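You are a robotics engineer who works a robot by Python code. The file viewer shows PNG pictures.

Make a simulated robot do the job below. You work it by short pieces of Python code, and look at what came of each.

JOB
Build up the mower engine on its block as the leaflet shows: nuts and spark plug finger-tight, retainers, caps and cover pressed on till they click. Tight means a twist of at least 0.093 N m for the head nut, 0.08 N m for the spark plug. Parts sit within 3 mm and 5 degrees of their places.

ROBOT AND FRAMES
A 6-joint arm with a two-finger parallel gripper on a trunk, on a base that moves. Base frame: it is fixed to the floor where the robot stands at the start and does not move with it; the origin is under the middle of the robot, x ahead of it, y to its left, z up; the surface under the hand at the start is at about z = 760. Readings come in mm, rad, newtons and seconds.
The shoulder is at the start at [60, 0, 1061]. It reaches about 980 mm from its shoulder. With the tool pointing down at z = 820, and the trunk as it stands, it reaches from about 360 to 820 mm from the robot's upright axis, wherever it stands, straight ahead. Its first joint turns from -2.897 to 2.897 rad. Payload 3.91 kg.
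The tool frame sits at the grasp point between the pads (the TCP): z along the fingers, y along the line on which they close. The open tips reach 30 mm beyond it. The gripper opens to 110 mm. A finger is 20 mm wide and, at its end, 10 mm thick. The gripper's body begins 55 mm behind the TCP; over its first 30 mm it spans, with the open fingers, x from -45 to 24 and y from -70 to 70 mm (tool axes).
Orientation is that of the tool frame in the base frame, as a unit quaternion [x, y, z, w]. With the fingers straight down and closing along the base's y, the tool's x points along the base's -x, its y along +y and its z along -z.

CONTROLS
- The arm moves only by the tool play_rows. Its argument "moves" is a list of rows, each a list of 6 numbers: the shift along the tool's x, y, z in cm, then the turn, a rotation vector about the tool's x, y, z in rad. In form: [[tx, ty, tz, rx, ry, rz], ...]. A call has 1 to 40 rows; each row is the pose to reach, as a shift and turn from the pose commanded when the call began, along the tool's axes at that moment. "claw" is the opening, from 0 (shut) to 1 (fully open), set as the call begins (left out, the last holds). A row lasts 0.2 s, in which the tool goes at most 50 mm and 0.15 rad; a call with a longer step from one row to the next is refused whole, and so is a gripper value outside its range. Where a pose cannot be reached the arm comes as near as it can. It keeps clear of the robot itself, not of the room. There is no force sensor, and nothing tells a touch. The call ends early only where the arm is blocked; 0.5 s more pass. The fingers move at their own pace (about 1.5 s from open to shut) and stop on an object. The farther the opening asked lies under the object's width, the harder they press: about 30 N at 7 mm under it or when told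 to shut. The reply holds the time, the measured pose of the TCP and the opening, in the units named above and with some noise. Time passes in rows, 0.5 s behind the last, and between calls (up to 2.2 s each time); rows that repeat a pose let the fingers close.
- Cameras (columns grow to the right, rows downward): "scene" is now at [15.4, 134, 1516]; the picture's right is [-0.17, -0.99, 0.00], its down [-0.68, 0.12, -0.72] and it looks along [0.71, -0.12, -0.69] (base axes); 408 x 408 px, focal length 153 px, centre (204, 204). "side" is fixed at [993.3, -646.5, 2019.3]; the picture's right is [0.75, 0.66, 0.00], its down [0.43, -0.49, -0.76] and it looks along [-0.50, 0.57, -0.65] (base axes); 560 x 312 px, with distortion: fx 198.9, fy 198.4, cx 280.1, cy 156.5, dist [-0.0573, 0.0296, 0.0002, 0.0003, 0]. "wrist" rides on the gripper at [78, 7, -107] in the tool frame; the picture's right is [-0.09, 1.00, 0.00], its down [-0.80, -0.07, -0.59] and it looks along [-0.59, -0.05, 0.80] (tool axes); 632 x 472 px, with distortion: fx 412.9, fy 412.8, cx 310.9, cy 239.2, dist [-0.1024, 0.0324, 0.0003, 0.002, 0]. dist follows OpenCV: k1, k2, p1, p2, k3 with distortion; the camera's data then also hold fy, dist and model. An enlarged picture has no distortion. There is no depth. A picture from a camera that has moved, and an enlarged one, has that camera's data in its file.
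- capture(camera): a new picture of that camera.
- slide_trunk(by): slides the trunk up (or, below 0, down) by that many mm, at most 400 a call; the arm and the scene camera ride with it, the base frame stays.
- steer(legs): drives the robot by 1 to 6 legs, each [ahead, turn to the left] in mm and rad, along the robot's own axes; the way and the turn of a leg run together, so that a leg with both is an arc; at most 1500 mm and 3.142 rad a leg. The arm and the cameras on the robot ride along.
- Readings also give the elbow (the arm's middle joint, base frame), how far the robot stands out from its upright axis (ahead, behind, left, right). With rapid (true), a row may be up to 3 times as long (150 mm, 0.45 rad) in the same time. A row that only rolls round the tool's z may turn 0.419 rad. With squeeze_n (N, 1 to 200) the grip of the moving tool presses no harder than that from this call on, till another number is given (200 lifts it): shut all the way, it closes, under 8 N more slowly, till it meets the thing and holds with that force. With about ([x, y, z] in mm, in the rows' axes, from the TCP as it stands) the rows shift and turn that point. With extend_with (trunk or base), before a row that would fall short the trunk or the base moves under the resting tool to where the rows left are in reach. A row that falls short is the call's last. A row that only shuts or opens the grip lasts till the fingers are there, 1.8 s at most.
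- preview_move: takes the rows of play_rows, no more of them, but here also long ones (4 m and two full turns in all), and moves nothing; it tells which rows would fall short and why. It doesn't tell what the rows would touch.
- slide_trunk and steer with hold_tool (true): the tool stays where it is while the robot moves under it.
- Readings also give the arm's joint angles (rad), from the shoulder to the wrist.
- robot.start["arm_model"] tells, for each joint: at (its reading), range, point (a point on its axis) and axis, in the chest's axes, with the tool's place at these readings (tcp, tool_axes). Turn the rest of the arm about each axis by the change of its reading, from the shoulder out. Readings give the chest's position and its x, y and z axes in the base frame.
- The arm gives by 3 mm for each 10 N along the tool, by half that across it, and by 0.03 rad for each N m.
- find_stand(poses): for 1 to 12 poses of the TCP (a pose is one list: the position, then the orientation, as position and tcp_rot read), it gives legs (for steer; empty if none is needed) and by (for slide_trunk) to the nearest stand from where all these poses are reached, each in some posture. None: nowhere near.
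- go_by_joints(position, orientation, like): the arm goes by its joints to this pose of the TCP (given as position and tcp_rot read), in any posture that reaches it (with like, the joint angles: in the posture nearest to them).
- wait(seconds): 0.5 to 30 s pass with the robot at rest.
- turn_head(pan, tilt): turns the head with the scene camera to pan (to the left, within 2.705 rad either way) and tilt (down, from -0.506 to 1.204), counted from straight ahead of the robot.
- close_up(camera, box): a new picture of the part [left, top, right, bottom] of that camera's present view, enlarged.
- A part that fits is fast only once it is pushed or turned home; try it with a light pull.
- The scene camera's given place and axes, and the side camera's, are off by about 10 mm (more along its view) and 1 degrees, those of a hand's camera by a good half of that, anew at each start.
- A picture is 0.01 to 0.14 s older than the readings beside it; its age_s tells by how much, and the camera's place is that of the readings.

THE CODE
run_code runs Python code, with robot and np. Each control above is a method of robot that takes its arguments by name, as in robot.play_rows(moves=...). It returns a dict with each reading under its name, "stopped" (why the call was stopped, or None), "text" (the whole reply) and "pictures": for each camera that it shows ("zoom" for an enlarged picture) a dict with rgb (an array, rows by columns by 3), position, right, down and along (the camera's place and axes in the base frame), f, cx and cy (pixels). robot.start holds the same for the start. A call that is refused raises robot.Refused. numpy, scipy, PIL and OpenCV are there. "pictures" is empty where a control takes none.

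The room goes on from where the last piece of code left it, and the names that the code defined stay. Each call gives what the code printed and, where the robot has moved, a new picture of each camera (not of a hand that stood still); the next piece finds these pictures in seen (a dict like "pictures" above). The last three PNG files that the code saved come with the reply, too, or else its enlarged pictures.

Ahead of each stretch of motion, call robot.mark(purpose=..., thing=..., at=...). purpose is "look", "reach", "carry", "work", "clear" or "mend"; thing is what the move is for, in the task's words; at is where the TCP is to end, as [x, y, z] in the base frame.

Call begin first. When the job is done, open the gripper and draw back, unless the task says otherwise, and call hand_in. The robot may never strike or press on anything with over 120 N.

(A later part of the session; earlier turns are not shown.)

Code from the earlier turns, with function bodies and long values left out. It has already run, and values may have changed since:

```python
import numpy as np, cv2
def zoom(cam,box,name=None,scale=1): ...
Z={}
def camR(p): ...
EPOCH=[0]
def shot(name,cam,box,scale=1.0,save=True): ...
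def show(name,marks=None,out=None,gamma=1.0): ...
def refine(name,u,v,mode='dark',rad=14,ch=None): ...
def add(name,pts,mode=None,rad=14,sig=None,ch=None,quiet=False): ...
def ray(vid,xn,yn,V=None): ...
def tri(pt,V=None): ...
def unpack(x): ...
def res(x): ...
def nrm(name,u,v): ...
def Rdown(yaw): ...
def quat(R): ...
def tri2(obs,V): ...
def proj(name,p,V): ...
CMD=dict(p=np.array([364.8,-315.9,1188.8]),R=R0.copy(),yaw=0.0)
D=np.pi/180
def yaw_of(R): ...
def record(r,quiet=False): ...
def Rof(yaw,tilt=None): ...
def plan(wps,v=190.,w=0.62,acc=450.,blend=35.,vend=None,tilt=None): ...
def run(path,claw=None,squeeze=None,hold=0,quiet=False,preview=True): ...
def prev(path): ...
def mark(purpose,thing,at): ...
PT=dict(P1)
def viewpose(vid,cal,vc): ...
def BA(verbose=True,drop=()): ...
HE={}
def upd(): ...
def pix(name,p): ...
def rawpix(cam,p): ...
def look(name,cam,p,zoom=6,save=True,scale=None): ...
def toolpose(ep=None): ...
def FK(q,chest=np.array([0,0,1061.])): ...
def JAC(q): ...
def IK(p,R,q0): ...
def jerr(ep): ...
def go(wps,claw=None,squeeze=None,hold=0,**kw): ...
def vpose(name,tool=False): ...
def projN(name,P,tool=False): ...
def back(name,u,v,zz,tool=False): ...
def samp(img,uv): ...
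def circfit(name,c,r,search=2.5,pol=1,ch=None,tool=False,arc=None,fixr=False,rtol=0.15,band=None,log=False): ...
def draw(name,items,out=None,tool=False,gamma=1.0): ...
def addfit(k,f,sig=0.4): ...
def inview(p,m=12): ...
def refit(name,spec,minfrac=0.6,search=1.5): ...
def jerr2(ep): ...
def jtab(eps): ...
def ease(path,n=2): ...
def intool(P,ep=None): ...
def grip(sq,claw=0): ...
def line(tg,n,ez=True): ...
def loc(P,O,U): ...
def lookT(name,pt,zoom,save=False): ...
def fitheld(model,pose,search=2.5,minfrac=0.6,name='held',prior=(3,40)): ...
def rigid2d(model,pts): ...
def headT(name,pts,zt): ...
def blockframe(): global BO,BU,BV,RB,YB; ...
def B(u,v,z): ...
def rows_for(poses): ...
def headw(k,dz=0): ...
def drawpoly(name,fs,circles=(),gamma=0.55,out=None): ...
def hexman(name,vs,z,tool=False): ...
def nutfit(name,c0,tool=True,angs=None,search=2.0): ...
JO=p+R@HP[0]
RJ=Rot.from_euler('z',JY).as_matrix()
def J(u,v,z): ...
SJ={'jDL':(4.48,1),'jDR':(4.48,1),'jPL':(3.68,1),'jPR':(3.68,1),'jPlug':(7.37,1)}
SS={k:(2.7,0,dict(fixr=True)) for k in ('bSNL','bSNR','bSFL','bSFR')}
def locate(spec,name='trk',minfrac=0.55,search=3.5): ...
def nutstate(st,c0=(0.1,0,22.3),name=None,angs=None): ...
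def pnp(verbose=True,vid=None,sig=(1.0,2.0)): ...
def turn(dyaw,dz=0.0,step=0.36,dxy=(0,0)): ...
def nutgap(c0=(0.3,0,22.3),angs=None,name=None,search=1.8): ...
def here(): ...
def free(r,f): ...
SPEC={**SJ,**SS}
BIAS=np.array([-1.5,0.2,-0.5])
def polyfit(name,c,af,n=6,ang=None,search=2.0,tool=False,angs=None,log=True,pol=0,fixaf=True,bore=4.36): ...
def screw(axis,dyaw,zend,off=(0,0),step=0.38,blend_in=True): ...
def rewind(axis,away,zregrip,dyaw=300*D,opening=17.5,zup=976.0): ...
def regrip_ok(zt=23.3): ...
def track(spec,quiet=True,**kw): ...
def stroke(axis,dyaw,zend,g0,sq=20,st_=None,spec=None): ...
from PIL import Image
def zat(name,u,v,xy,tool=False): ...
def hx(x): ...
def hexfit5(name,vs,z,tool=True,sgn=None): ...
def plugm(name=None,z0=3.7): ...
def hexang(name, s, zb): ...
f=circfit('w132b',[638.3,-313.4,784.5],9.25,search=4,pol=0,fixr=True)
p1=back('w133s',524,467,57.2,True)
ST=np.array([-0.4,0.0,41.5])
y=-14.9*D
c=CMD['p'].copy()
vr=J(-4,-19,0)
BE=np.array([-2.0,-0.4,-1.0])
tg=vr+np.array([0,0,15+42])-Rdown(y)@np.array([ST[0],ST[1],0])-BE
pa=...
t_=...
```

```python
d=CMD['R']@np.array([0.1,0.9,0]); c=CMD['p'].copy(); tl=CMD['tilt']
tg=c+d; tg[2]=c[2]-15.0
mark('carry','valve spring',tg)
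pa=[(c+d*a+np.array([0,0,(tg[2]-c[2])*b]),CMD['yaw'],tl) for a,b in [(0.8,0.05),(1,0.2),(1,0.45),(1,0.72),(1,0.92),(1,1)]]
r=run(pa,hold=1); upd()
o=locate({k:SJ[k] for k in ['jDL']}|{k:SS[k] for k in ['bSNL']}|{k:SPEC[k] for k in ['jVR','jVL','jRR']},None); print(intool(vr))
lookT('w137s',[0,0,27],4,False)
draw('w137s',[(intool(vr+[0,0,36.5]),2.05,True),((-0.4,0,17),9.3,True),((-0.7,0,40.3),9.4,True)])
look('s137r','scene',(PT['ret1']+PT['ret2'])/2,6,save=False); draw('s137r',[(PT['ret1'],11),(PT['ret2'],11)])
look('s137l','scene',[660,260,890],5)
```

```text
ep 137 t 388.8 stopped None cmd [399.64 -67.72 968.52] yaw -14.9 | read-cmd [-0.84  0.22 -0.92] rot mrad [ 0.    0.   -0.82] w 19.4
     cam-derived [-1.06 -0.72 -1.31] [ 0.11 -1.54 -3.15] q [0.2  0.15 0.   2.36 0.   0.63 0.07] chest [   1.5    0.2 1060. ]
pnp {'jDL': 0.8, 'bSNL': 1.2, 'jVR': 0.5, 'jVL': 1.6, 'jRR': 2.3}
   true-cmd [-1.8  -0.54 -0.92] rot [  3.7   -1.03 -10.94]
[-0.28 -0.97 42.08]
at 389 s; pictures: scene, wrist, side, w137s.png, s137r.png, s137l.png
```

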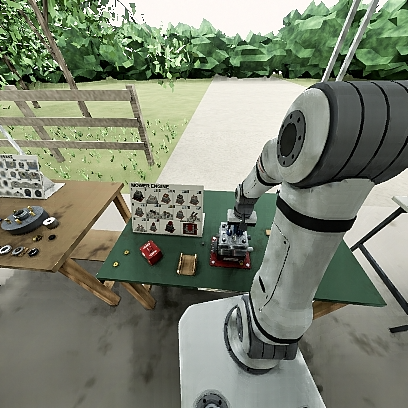

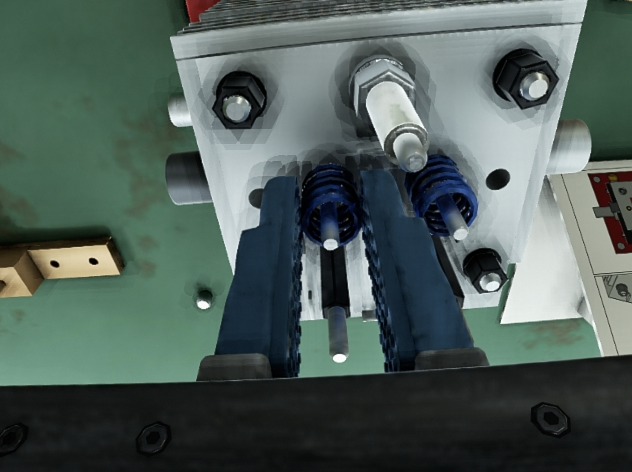

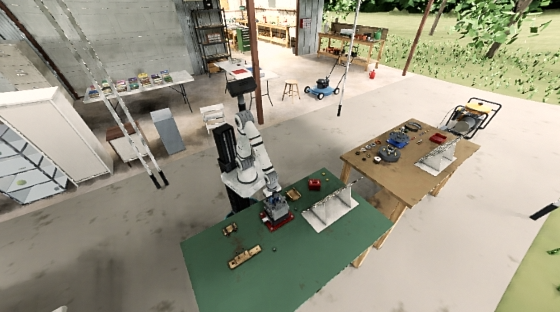

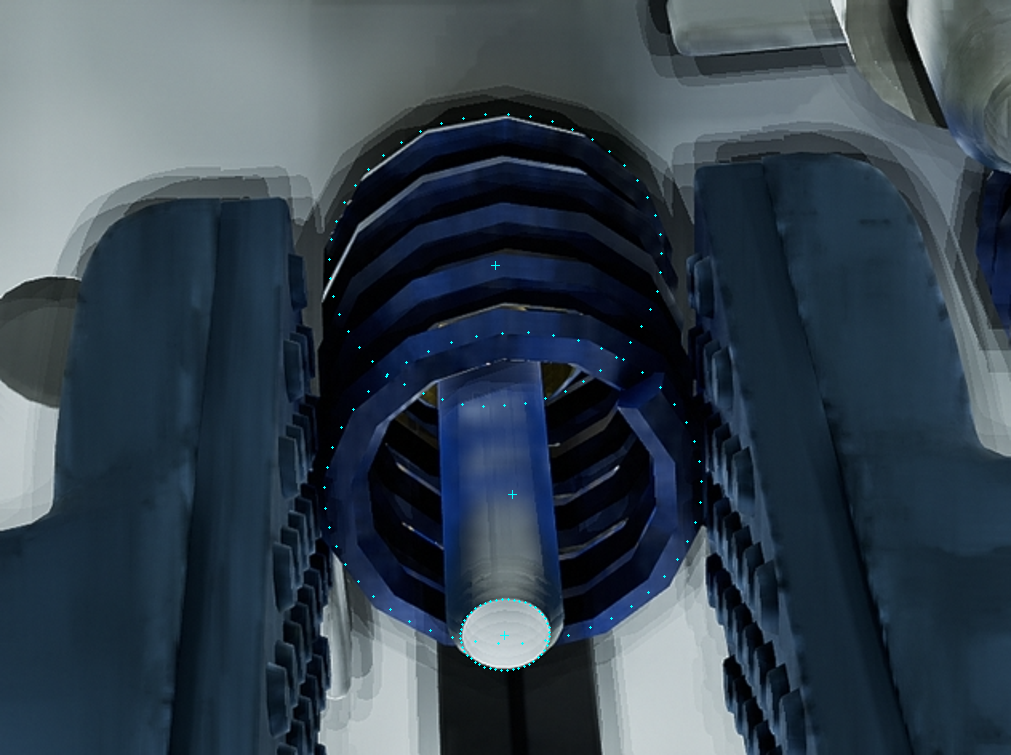

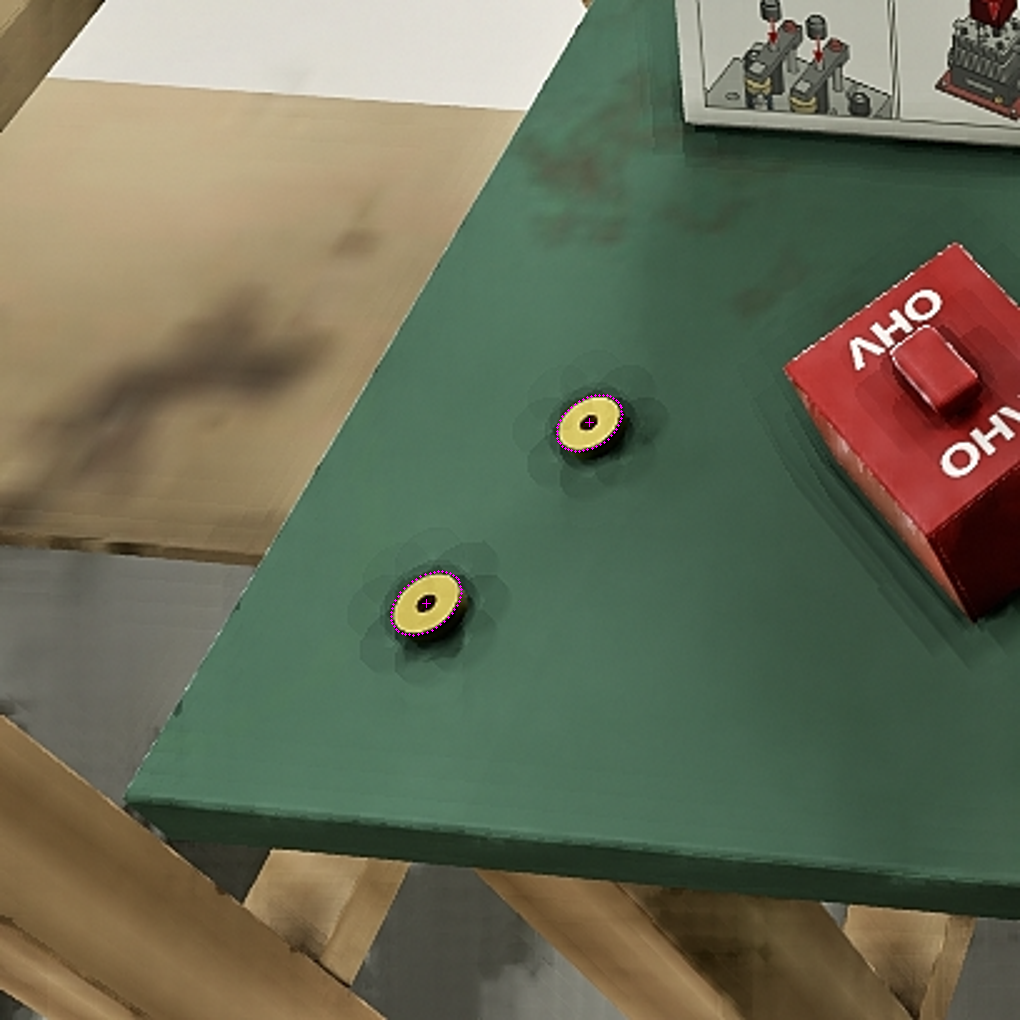

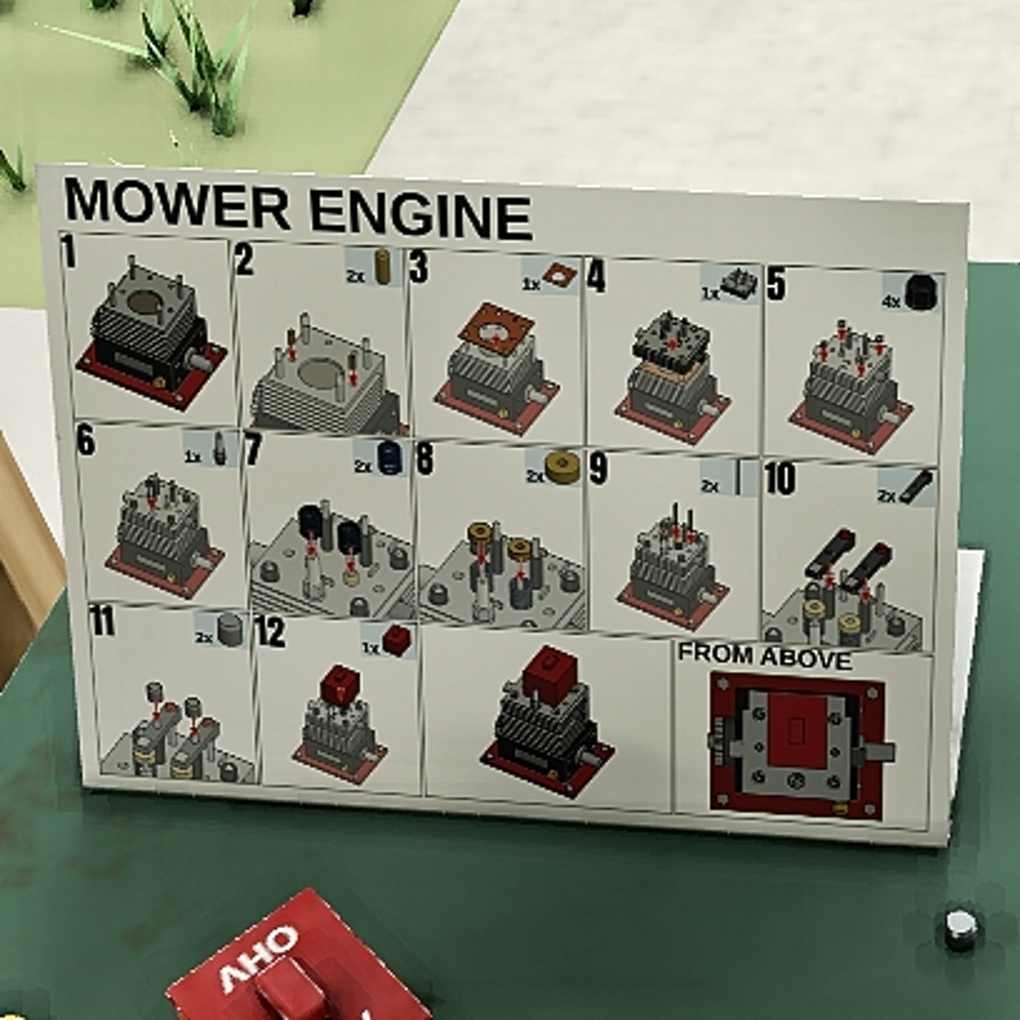

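```python
c=CMD['p'].copy(); tg=PT['ret1']+[0,0,56]-BIAS; y=-14.9*D
pa=[here()]+ease(plan([([c[0],c[1],1042],None),([440,130,1035],y),([tg[0],tg[1],915],y),(tg,y)],blend=[20,60,35],w=0.70,v=230),3)
t_=prev(pa); print(len(pa),t_); assert 'every row' in t_
for p_,y_,t_ in pa[:18]: print(p_.round(0),round(y_/D))
mark('reach','spring retainer',tg)
r=run(pa,claw=26.5,hold=1); upd()
look('w138r','wrist',PT['ret1'],5)
```

```text
23 every row is in reach
[400. -68. 969.] -15
[400. -68. 977.] -15
[ 400.  -68. 1003.] -15
[ 402.  -55. 1038.] -15
[ 411.  -12. 1040.] -15
[ 420.   32. 1038.] -15
[ 429.   76. 1037.] -15
[ 437.  120. 1031.] -15
[ 445.  163. 1022.] -15
[ 453.  205. 1010.] -15
[460. 247. 997.] -15
[467. 289. 983.] -15
[475. 331. 969.] -15
[482. 373. 955.] -15
[489. 415. 942.] -15
[496. 456. 926.] -15
[502. 490. 899.] -15
[503. 496. 858.] -15
ep 138 t 394.0 stopped None cmd [503.02 495.68 824.32] yaw -14.9 | read-cmd [-0.72  0.62 -1.32] rot mrad [ 0.   0.  -2.8] w 26.4
     cam-derived [-1.54 -1.32 -2.45] [ 0.29  0.29 -3.29] q [-0.84  1.01  0.    1.27  0.    0.86  1.1 ] chest [   1.5    0.2 1060. ]
at 394 s; pictures: scene, wrist, side, w138r.png
```

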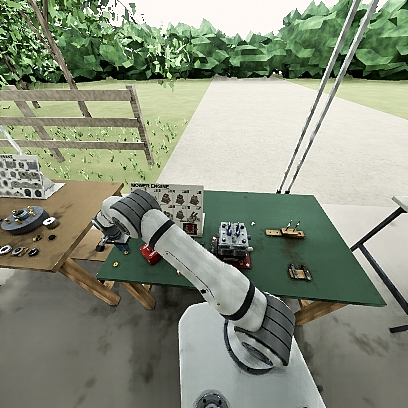

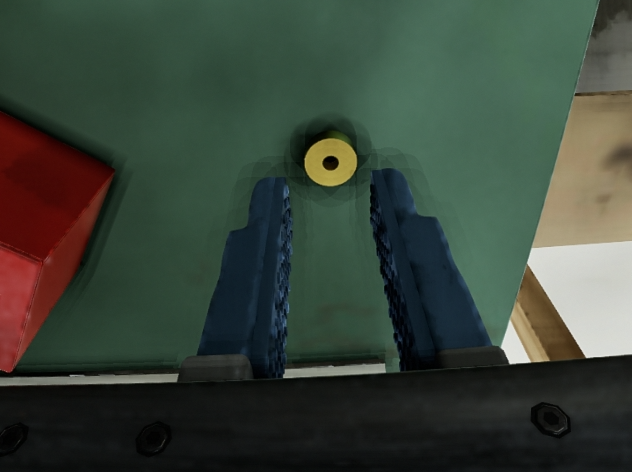

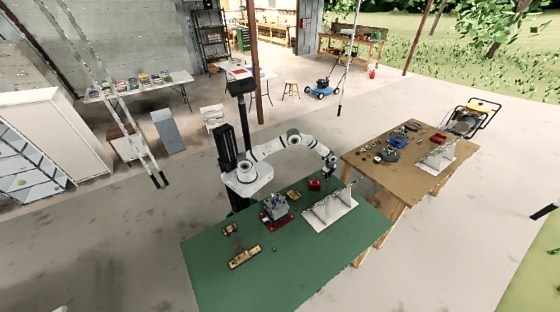

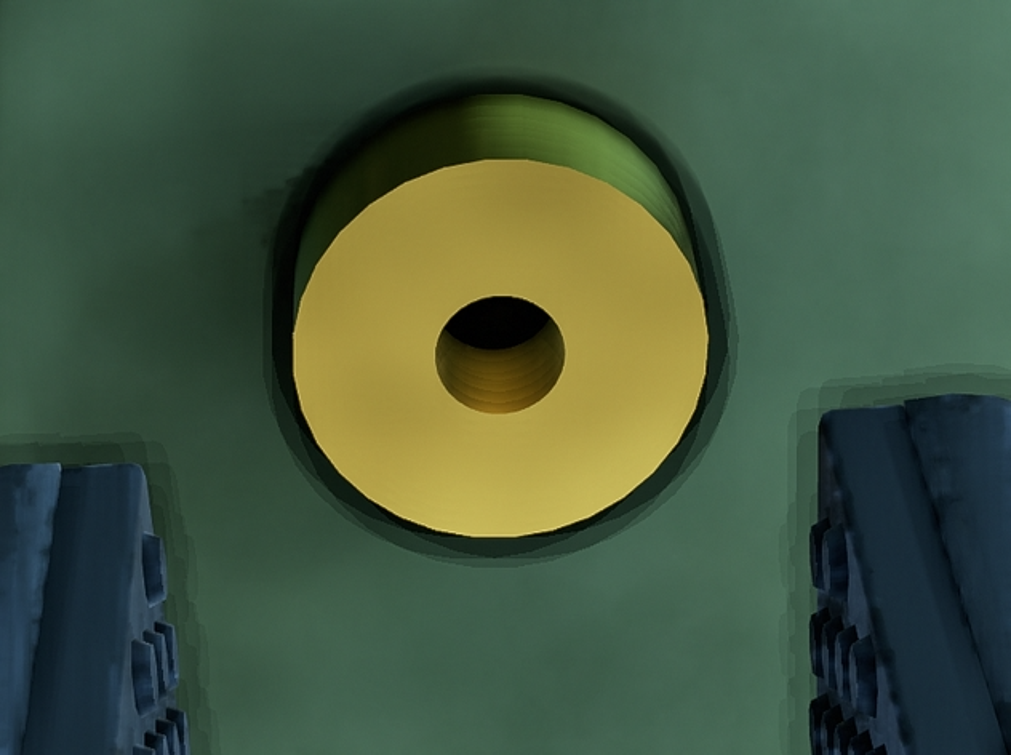

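```python
for z in (54,55,56):
    fo=circfit('w138r',back('w138r',500,352,z,True),10.1,search=0.5,pol=-1,tool=True,rtol=0.08); fi=circfit('w138r',fo['c'],3.15,search=0.3,pol=1,tool=True,rtol=0.1)
    print(z,fo['c'],fo['r'],fo['frac'],fi['c'],fi['r'],'bottom',zat('w138r',500,93,fo['c'][:2]+[fo['r'],0.3],True))
shot('w138c','wrist',[0,100,190,380],1.6)
```

```text
54 [ 1.73  1.33 54.  ] 10.041818856267039 0.9666666666666667 [ 1.73  1.33 54.  ] 3.1287506390187643 bottom [11.8   2.18 61.83]
55 [ 1.23  1.34 55.  ] 10.111711788258562 0.9666666666666667 [ 1.23  1.34 55.  ] 3.1505362851856993 bottom [11.37  2.2  62.89]
56 [ 0.74  1.35 56.  ] 10.1816010213542 0.9666666666666667 [ 0.73  1.36 56.  ] 3.17231696723323 bottom [10.95  2.22 63.94]
at 394 s; pictures: w138c.png
```

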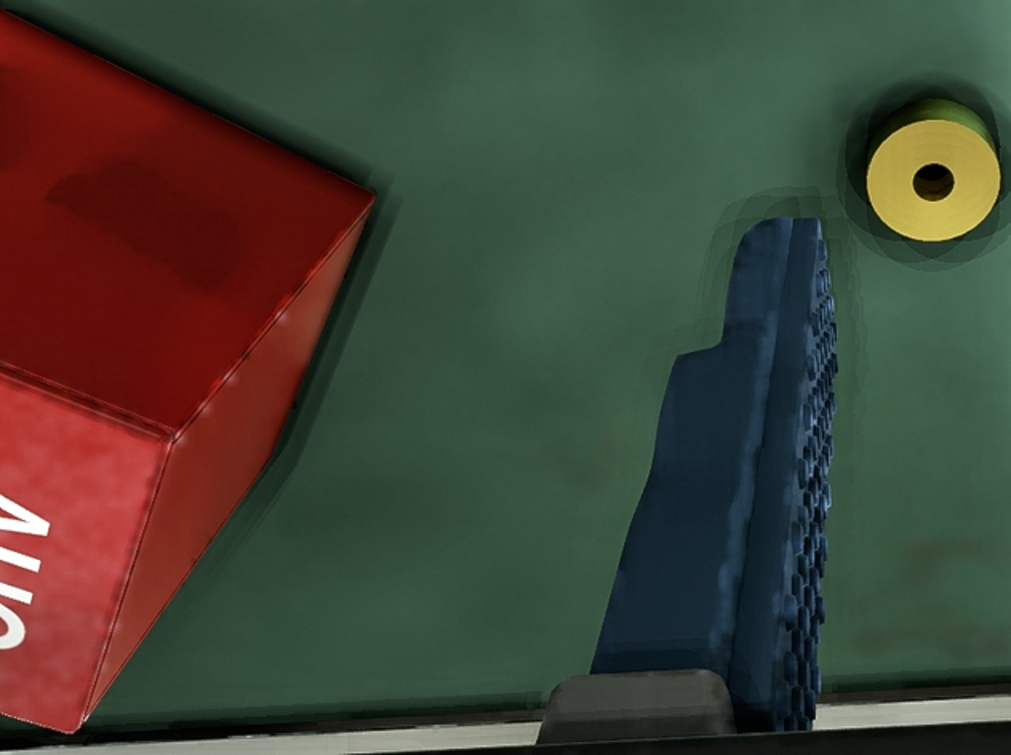

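```python
tg=CMD['p']+CMD['R']@np.array([1.3,1.1,31.2])
mark('reach','spring retainer',tg)
r=run(ease(plan([(tg,None)],v=100),2))
r=grip(200); upd()
def retfit(name,z0=23.5,c0=(0,0),save=True):
    lookT(name,[0,0,z0+5],4.5,False)
    fo=circfit(name,(c0[0],c0[1],z0),10.05,search=2.0,pol=-1,tool=True,rtol=0.05,ch=[0.5,0.5,-0.6]); 
    zz=HE['t'][2]+(z0-HE['t'][2])*RR/fo['r']; c=HE['t']+(fo['c']-HE['t'])*RR/fo['r']
    fi=circfit(name,c,3.13,search=0.5,pol=1,tool=True,rtol=0.05)
    print('retainer top',c,'frac %.2f'%fo['frac'],'bore',None if fi is None else (fi['c'],round(fi['r'],2)))
    if save: draw(name,[fo,fi],gamma=0.7)
    return c
RR=10.05
RT=retfit('w140r')
```

```text
ep 139 t 395.1 stopped None cmd [502.05 497.08 793.12] yaw -14.9 | read-cmd [ 0.35  0.12 -1.62] rot mrad [ 0.    0.   -0.82] w 26.4
     cam-derived [-0.37 -0.46 -0.97] [-1.53 -0.1  -1.26] q [-0.84  1.07  0.    1.25  0.    0.82  1.11] chest [   1.5    0.2 1060. ]
ep 140 t 395.7 stopped None cmd [502.05 497.08 793.12] yaw -14.9 | read-cmd [ 0.65  0.12 -0.42] rot mrad [ 0.   0.  -2.8] w 18.2
     cam-derived [-0.26 -0.3  -0.65] [-1.13 -0.5  -2.34] q [-0.84  1.06  0.    1.25  0.    0.83  1.11] chest [   1.5    0.3 1060. ]
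retainer top [ 0.62 -0.04 24.07] frac 0.72 bore (array([ 0.62, -0.04, 24.07]), np.float64(3.14))
at 396 s; pictures: scene, wrist, side, w140r.png
```

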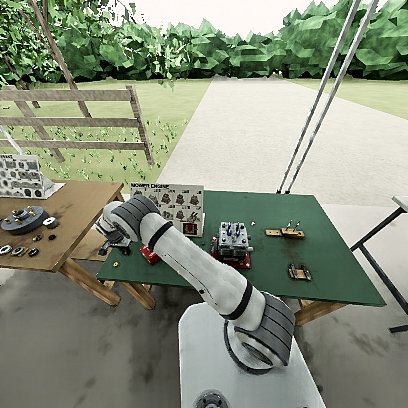

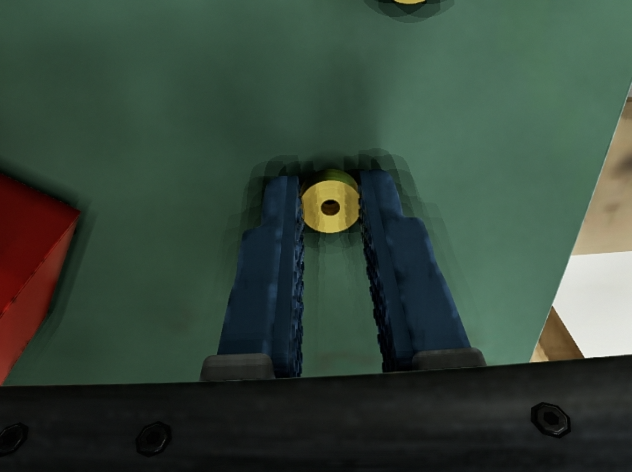

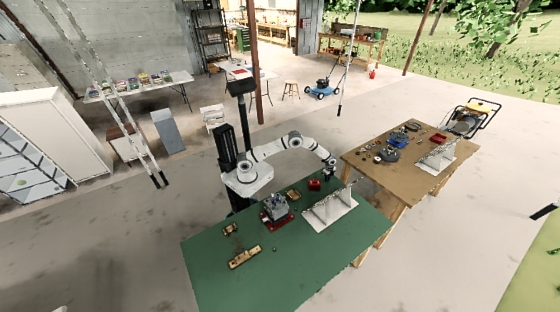

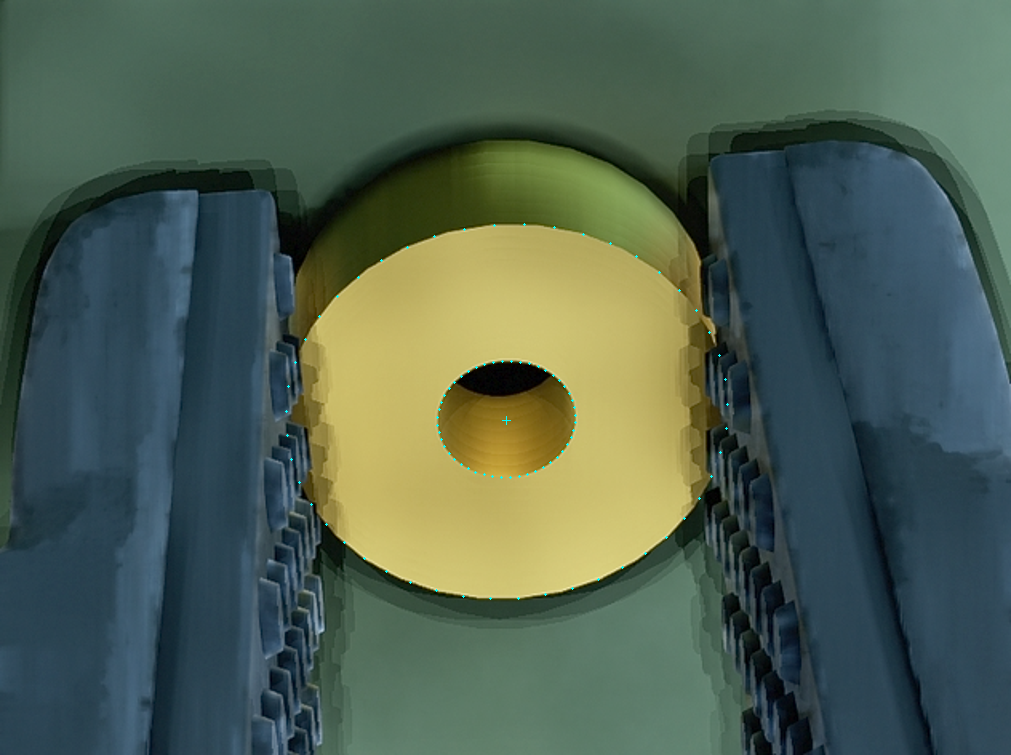

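```python
y=-14.9*D; c=CMD['p'].copy(); sl=PT['jVL'].copy()
BE=np.array([-2.0,-0.4,-1.0])
tg=sl+np.array([0,0,RT[2]+8+4.0])-Rdown(y)@np.array([RT[0],RT[1],0])-BE
pa=ease(plan([([c[0],c[1],890],None),([440,150,1030],y),([tg[0],tg[1],1036],y),(tg,y)],blend=[30,60,12],w=0.70,v=220),3)
t_=prev(pa); print(len(pa),t_); assert 'every row' in t_
for p_,y_,t_ in pa[:8]: print(p_.round(0),round(y_/D))
mark('carry','spring retainer',tg)
r=run(pa,hold=1); upd()
SVL={k:SJ[k] for k in ['jDL','jDR']}|{k:SS[k] for k in ['bSNL']}|{k:SPEC[k] for k in ['jVR','jRL']}
o=locate(SVL,'w141j'); print(intool(sl))
RT=retfit('w141r',save=False)
draw('w141r',[(RT,10.05,True),(intool(sl),2.05,True),(intool(sl-[0,0,10]),2.75,True)])
```

```text
21 every row is in reach
[502. 497. 802.] -15
[502. 497. 829.] -15
[502. 495. 870.] -15
[496. 466. 901.] -15
[489. 426. 919.] -15
[482. 386. 935.] -15
[475. 346. 951.] -15
[468. 306. 967.] -15
ep 141 t 400.2 stopped None cmd [410.36 -32.14 999.1 ] yaw -14.9 | read-cmd [-0.36  0.54 -0.3 ] rot mrad [ 0.    0.   -0.82] w 18.0
     cam-derived [ 1.1  -0.05  0.39] [ 0.28  0.09 -1.35] q [ 0.09  0.1   0.    2.31 -0.    0.73  0.17] chest [   1.4    0.2 1060. ]
pnp {'jDL': 0.8, 'jDR': 1.4, 'bSNL': 1.2, 'jRL': 1.6}
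   true-cmd [-0.85 -0.06 -0.52] rot [  0.64   1.13 -13.43]
[ 1.59 -0.7  36.56]
retainer top [ 0.45 -0.05 24.24] frac 0.67 bore (array([ 0.45, -0.05, 24.24]), np.float64(3.14))
at 400 s; pictures: scene, wrist, side, w141j.png, w141r.png
```

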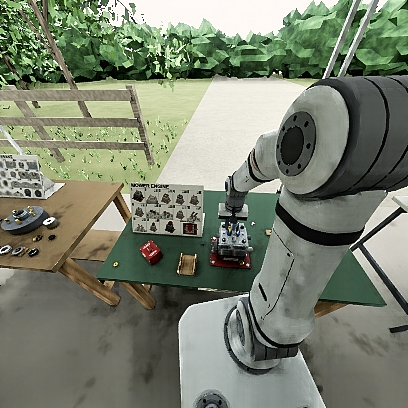

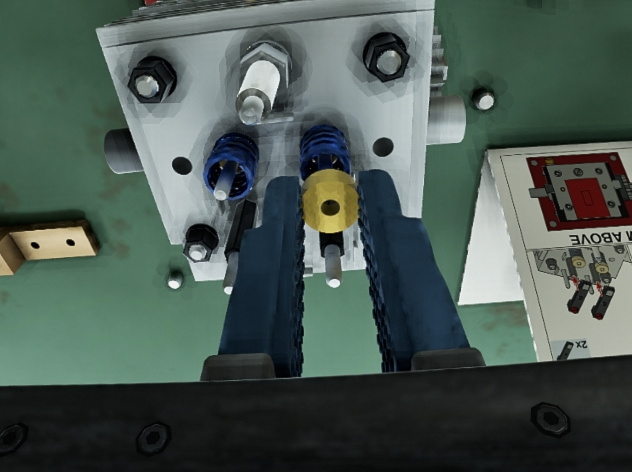

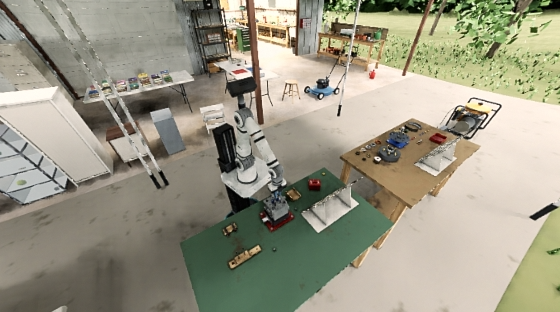

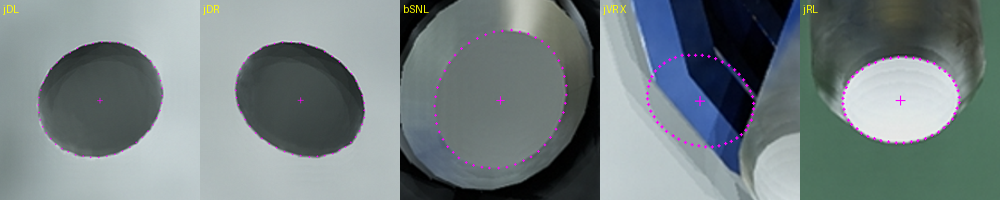

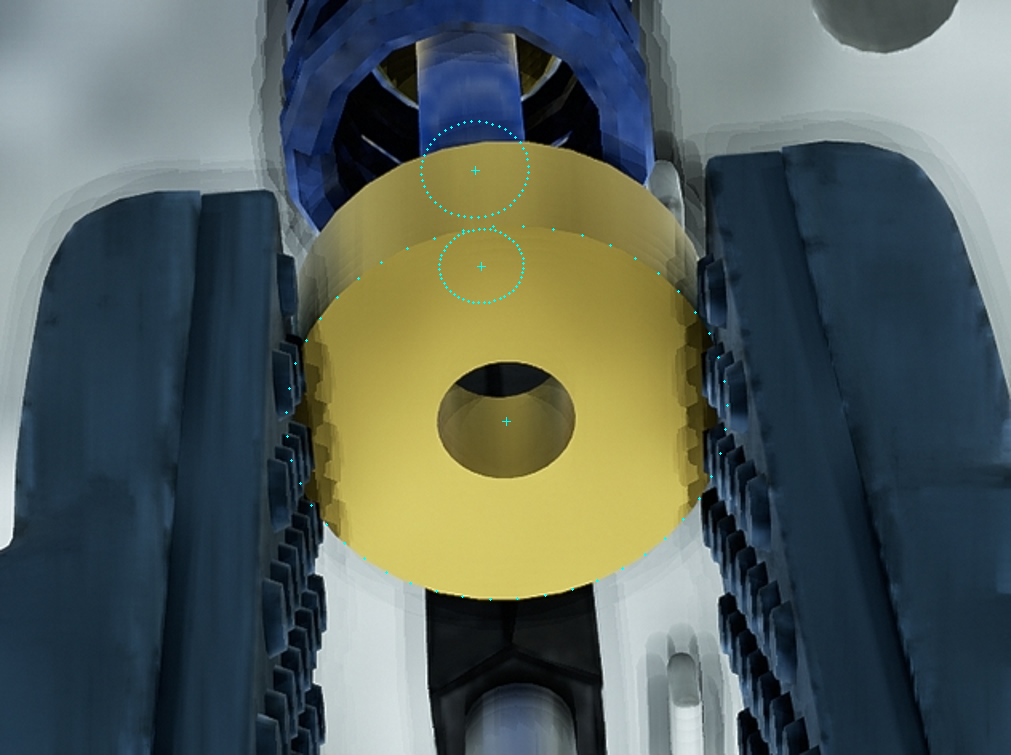

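```python
def slide(dtool,dz,prof=[(0.8,0.04),(1,0.18),(1,0.42),(1,0.7),(1,0.92),(1,1)],hold=1,**kw):
    d=CMD['R']@np.array([dtool[0],dtool[1],0]); c=CMD['p'].copy(); tl=CMD['tilt']
    pa=[(c+d*a+np.array([0,0,-dz*b]),CMD['yaw'],tl) for a,b in prof]
    r=run(pa,hold=hold,**kw); upd(); return r
mark('work','spring retainer',CMD['p']-[0,0,17])
r=slide((0.85,-0.55),8.0)
o=locate(SVL,None); print(intool(sl))
RT=retfit('w142r',save=False)
draw('w142r',[(RT,10.05,True),(intool(sl),2.05,True)])
```

```text
ep 142 t 401.7 stopped None cmd [409.4  -32.46 991.1 ] yaw -14.9 | read-cmd [-1.    1.66  0.8 ] rot mrad [ 0.   0.  -2.8] w 18.0
     cam-derived [-0.39 -0.81 -0.9 ] [-0.31  0.18 -2.88] q [0.09 0.11 0.   2.33 0.   0.7  0.17] chest [   1.5    0.2 1059.9]
pnp {'jDL': 0.8, 'jDR': 1.2, 'bSNL': 1.7, 'jVR': 0.8, 'jRL': 1.8}
   true-cmd [-1.66 -0.45  0.08] rot [  0.78   0.74 -13.8 ]
[ 0.09  0.45 29.15]
retainer top [ 0.47 -0.04 24.21] frac 0.62 bore (array([ 0.47, -0.05, 24.21]), np.float64(3.14))
at 402 s; pictures: scene, wrist, side, w142r.png
```

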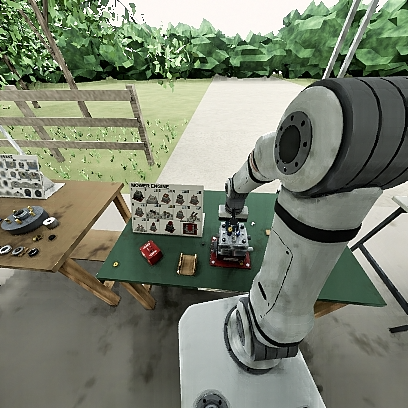

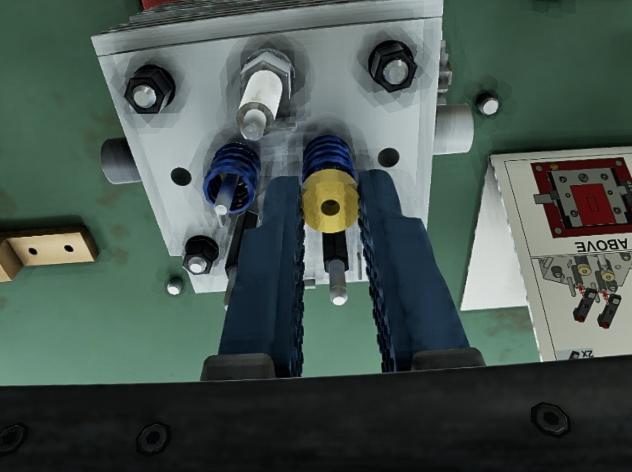

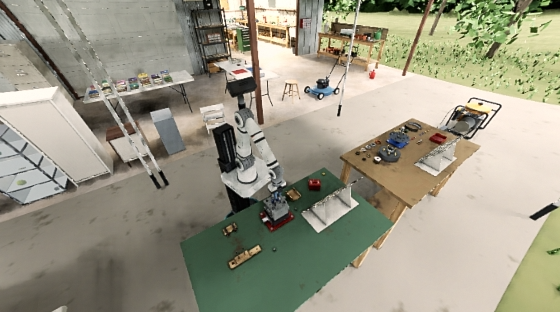

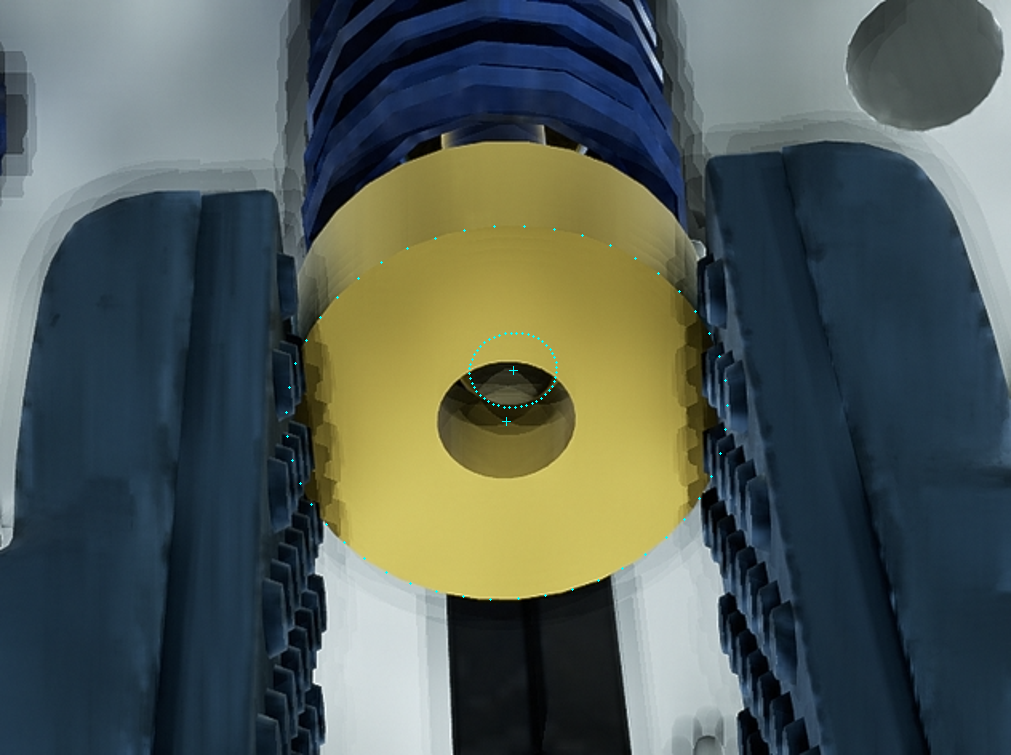

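```python
def retstate(stem,spec,nm=None):
    global RT
    track(spec,minfrac=0.55,search=3.5,name=None); pnp(False); s=intool(stem); nm=nm or f'w{EPOCH[0]}r'
    RT=retfit(nm,z0=RT[2],c0=RT[:2],save=False)
    t=circfit(nm,s,2.0,search=0.8,pol=0,tool=True,fixr=True)
    p,R=toolpose(); print('stem',s,None if t is None else (t['c'],round(t['frac'],2)),'| retainer top over head %.2f'%(36.5+s[2]-RT[2]),'| true-cmd',p-CMD['p'])
    draw(nm,[(RT,10.05,True),(s,2.05,True)]); return s
r=slide((-0.2,0.2),8.5,prof=[(1,0.12),(1,0.36),(1,0.64),(1,0.88),(1,1)])
s=retstate(sl,SVL)
```

```text
ep 143 t 403.0 stopped None cmd [409.64 -32.31 982.6 ] yaw -14.9 | read-cmd [-1.14  0.61  1.8 ] rot mrad [ 0.   0.  -2.8] w 18.0
     cam-derived [-2.75 -0.29  3.12] [-0.73 -0.02 -4.09] q [0.09 0.13 0.   2.33 0.   0.68 0.17] chest [  -0.8   -0.  1061. ]
retainer top [ 0.49 -0.04 24.19] frac 0.59 bore (array([ 0.51, -0.04, 24.19]), np.float64(3.15))
stem [-0.15  0.03 21.98] (array([-0.02, -0.04, 21.98]), np.float64(0.82)) | retainer top over head 34.30 | true-cmd [-2.04 -0.11  1.41]
at 403 s; pictures: scene, wrist, side, w143r.png
```

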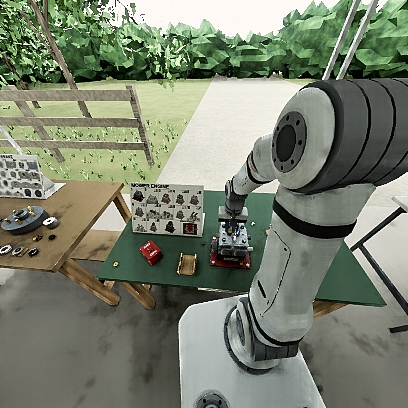

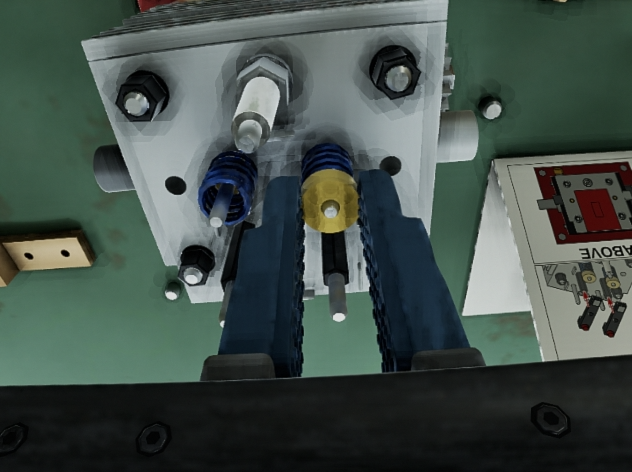

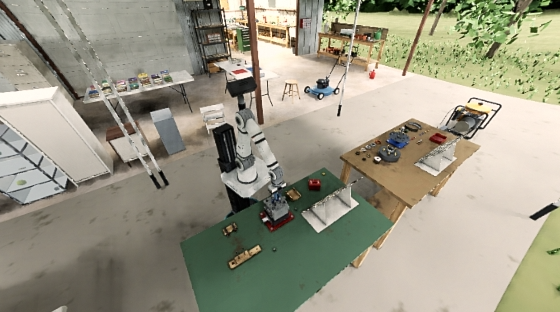

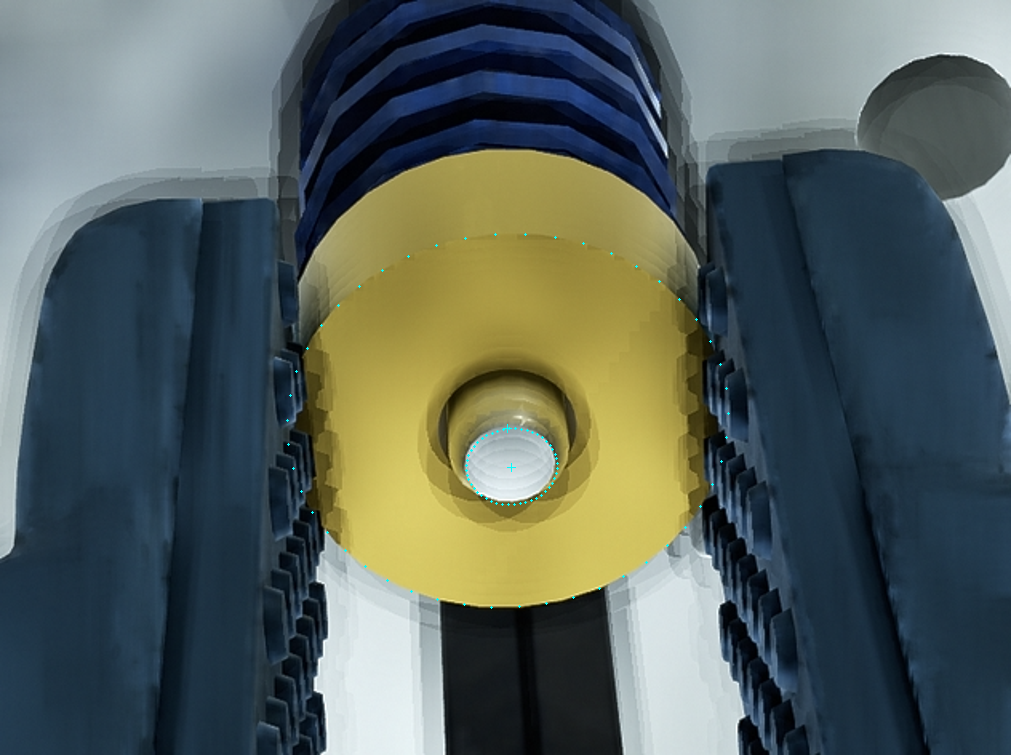

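```python
r=slide((0,0),4.0,prof=[(1,0.2),(1,0.5),(1,0.8),(1,1)])
s=retstate(sl,SVL)
```

```text
ep 144 t 404.1 stopped None cmd [409.64 -32.31 978.6 ] yaw -14.9 | read-cmd [-1.14  0.61  5.8 ] rot mrad [ 0.   0.  -2.8] w 18.0
     cam-derived [-2.78 -0.23  7.08] [-0.97 -0.67 -4.27] q [0.09 0.13 0.   2.33 0.   0.68 0.17] chest [  -1.2   -0.  1061. ]
retainer top [ 0.46 -0.04 24.2 ] frac 0.55 bore (array([ 0.49, -0.05, 24.2 ]), np.float64(3.15))
stem [-0.15  0.01 21.94] (array([-0.01, -0.05, 21.94]), np.float64(0.8)) | retainer top over head 34.24 | true-cmd [-2.05 -0.1   5.36]
at 404 s; pictures: scene, wrist, side, w144r.png
```

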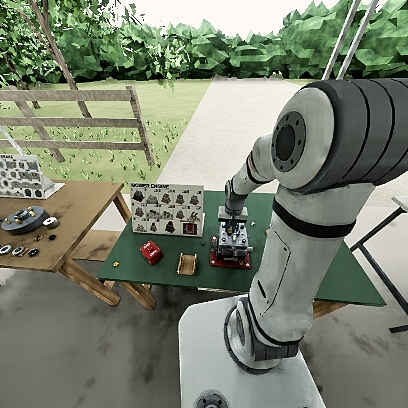

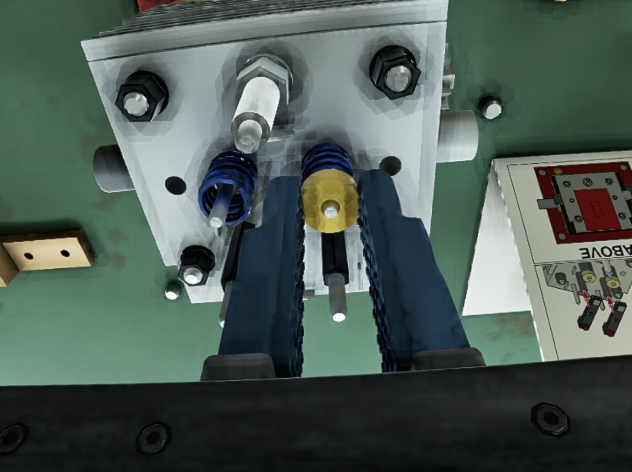

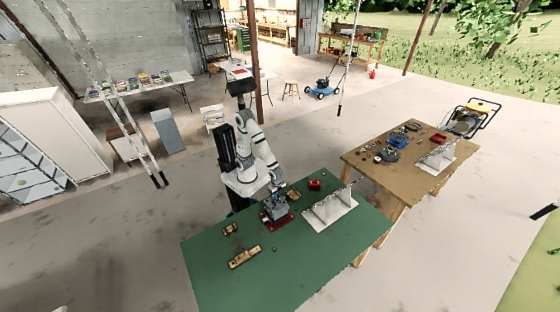

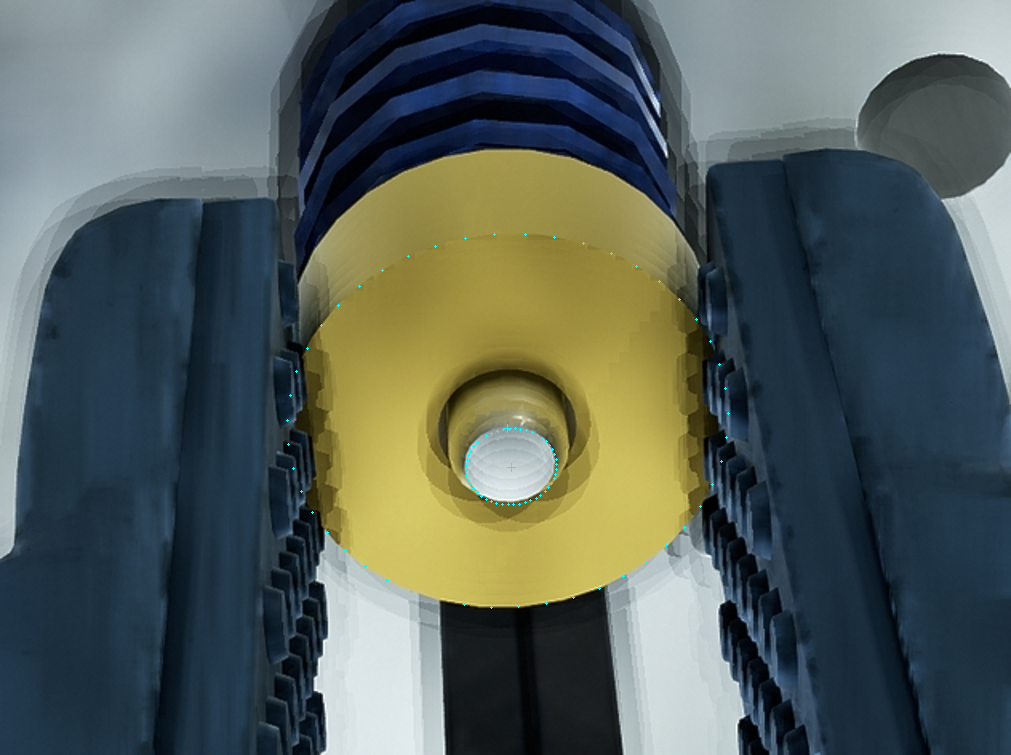

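```python
def crop(name,P,half,k,out,gamma=0.8):
    u,v=projN(name,np.array(P,float),False); z=Z[name]['rgb']; im=Image.fromarray((255*(z/255.)**gamma).astype(np.uint8))
    im.crop((int(u-half),int(v-half),int(u+half),int(v+half))).resize((2*half*k,2*half*k),Image.BICUBIC).save(out)
P=sl-[0,0,8]
look('d144','side',P,6,save=False); look('s144','scene',P,6,save=False)
crop('d144',P,50,8,'a.png'); crop('s144',P,50,8,'b.png')
shot('w144l','wrist',[525,225,632,330],1.6)
```

```text
at 404 s; pictures: a.png, b.png, w144l.png
```

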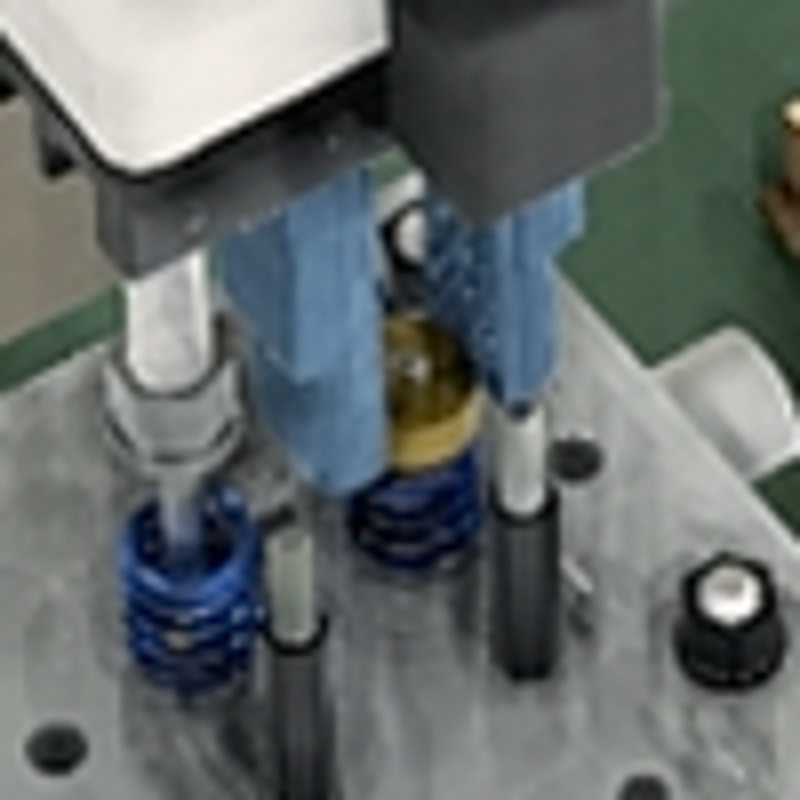

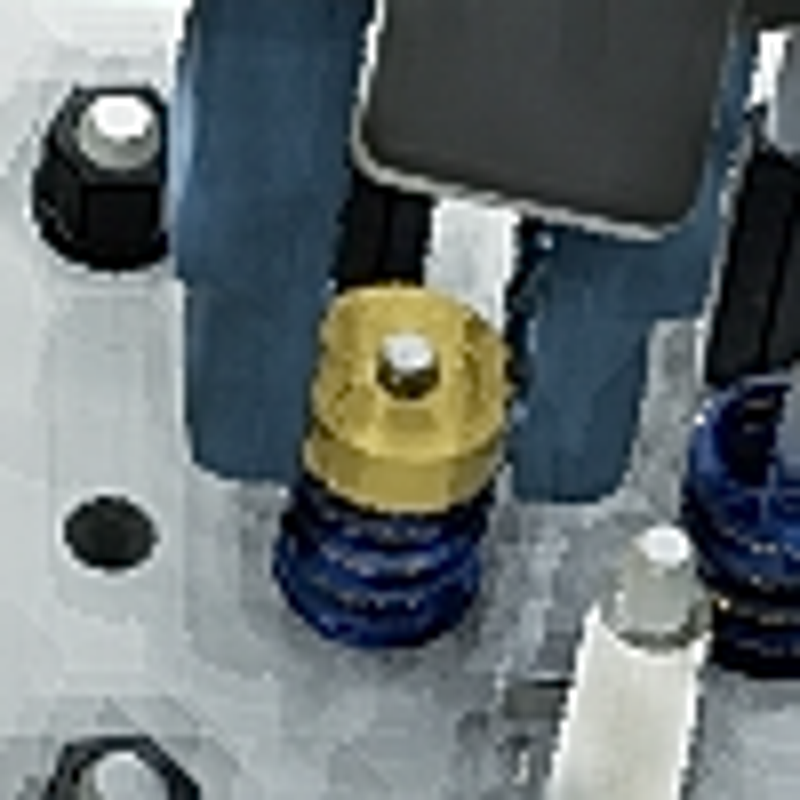

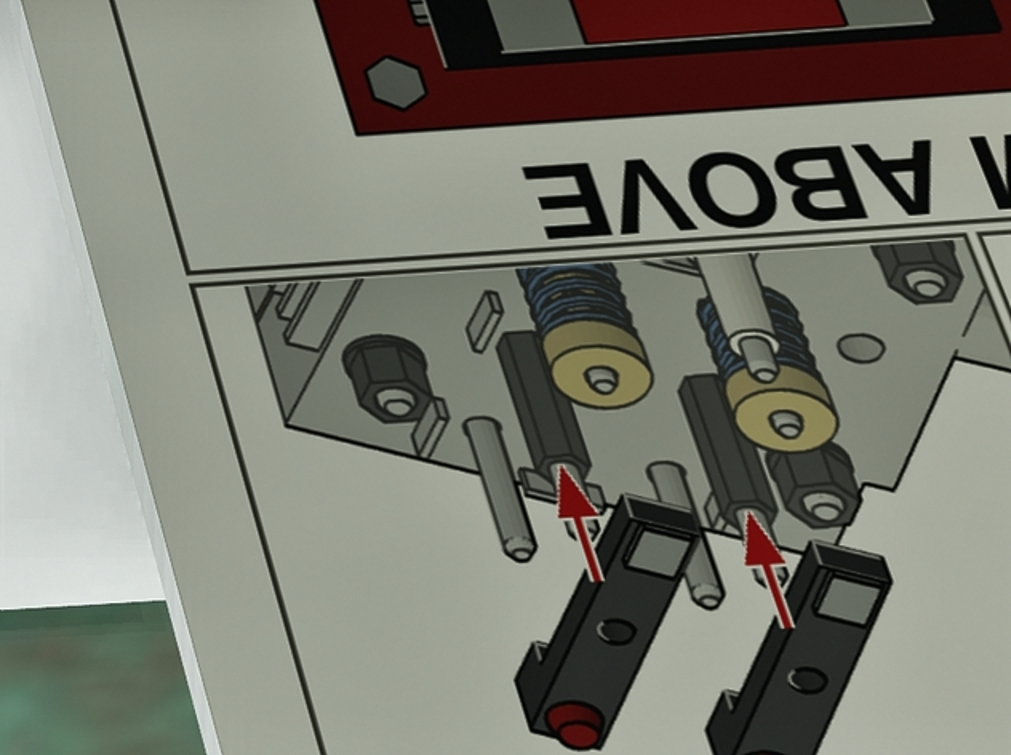

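```python
r=slide((0,0),CMD['p'][2]-987.0,prof=[(1,0.2),(1,0.55),(1,0.85),(1,1)])
s=retstate(sl,SVL)
```

```text
ep 145 t 405.2 stopped None cmd [409.64 -32.31 987.  ] yaw -14.9 | read-cmd [-1.14  0.61 -2.6 ] rot mrad [ 0.26  1.98 -2.8 ] w 18.0
     cam-derived [-2.72 -0.3  -1.29] [-0.59  1.49 -4.45] q [0.09 0.13 0.   2.33 0.   0.69 0.17] chest [   0.4   -0.6 1060.6]
retainer top [ 0.51 -0.04 24.12] frac 0.57 bore (array([ 0.54, -0.05, 24.12]), np.float64(3.15))
stem [-0.13  0.01 21.93] (array([ 0.  , -0.05, 21.93]), np.float64(0.82)) | retainer top over head 34.31 | true-cmd [-1.98 -0.11 -3.04]
at 405 s; pictures: scene, wrist, side, w145r.png
```

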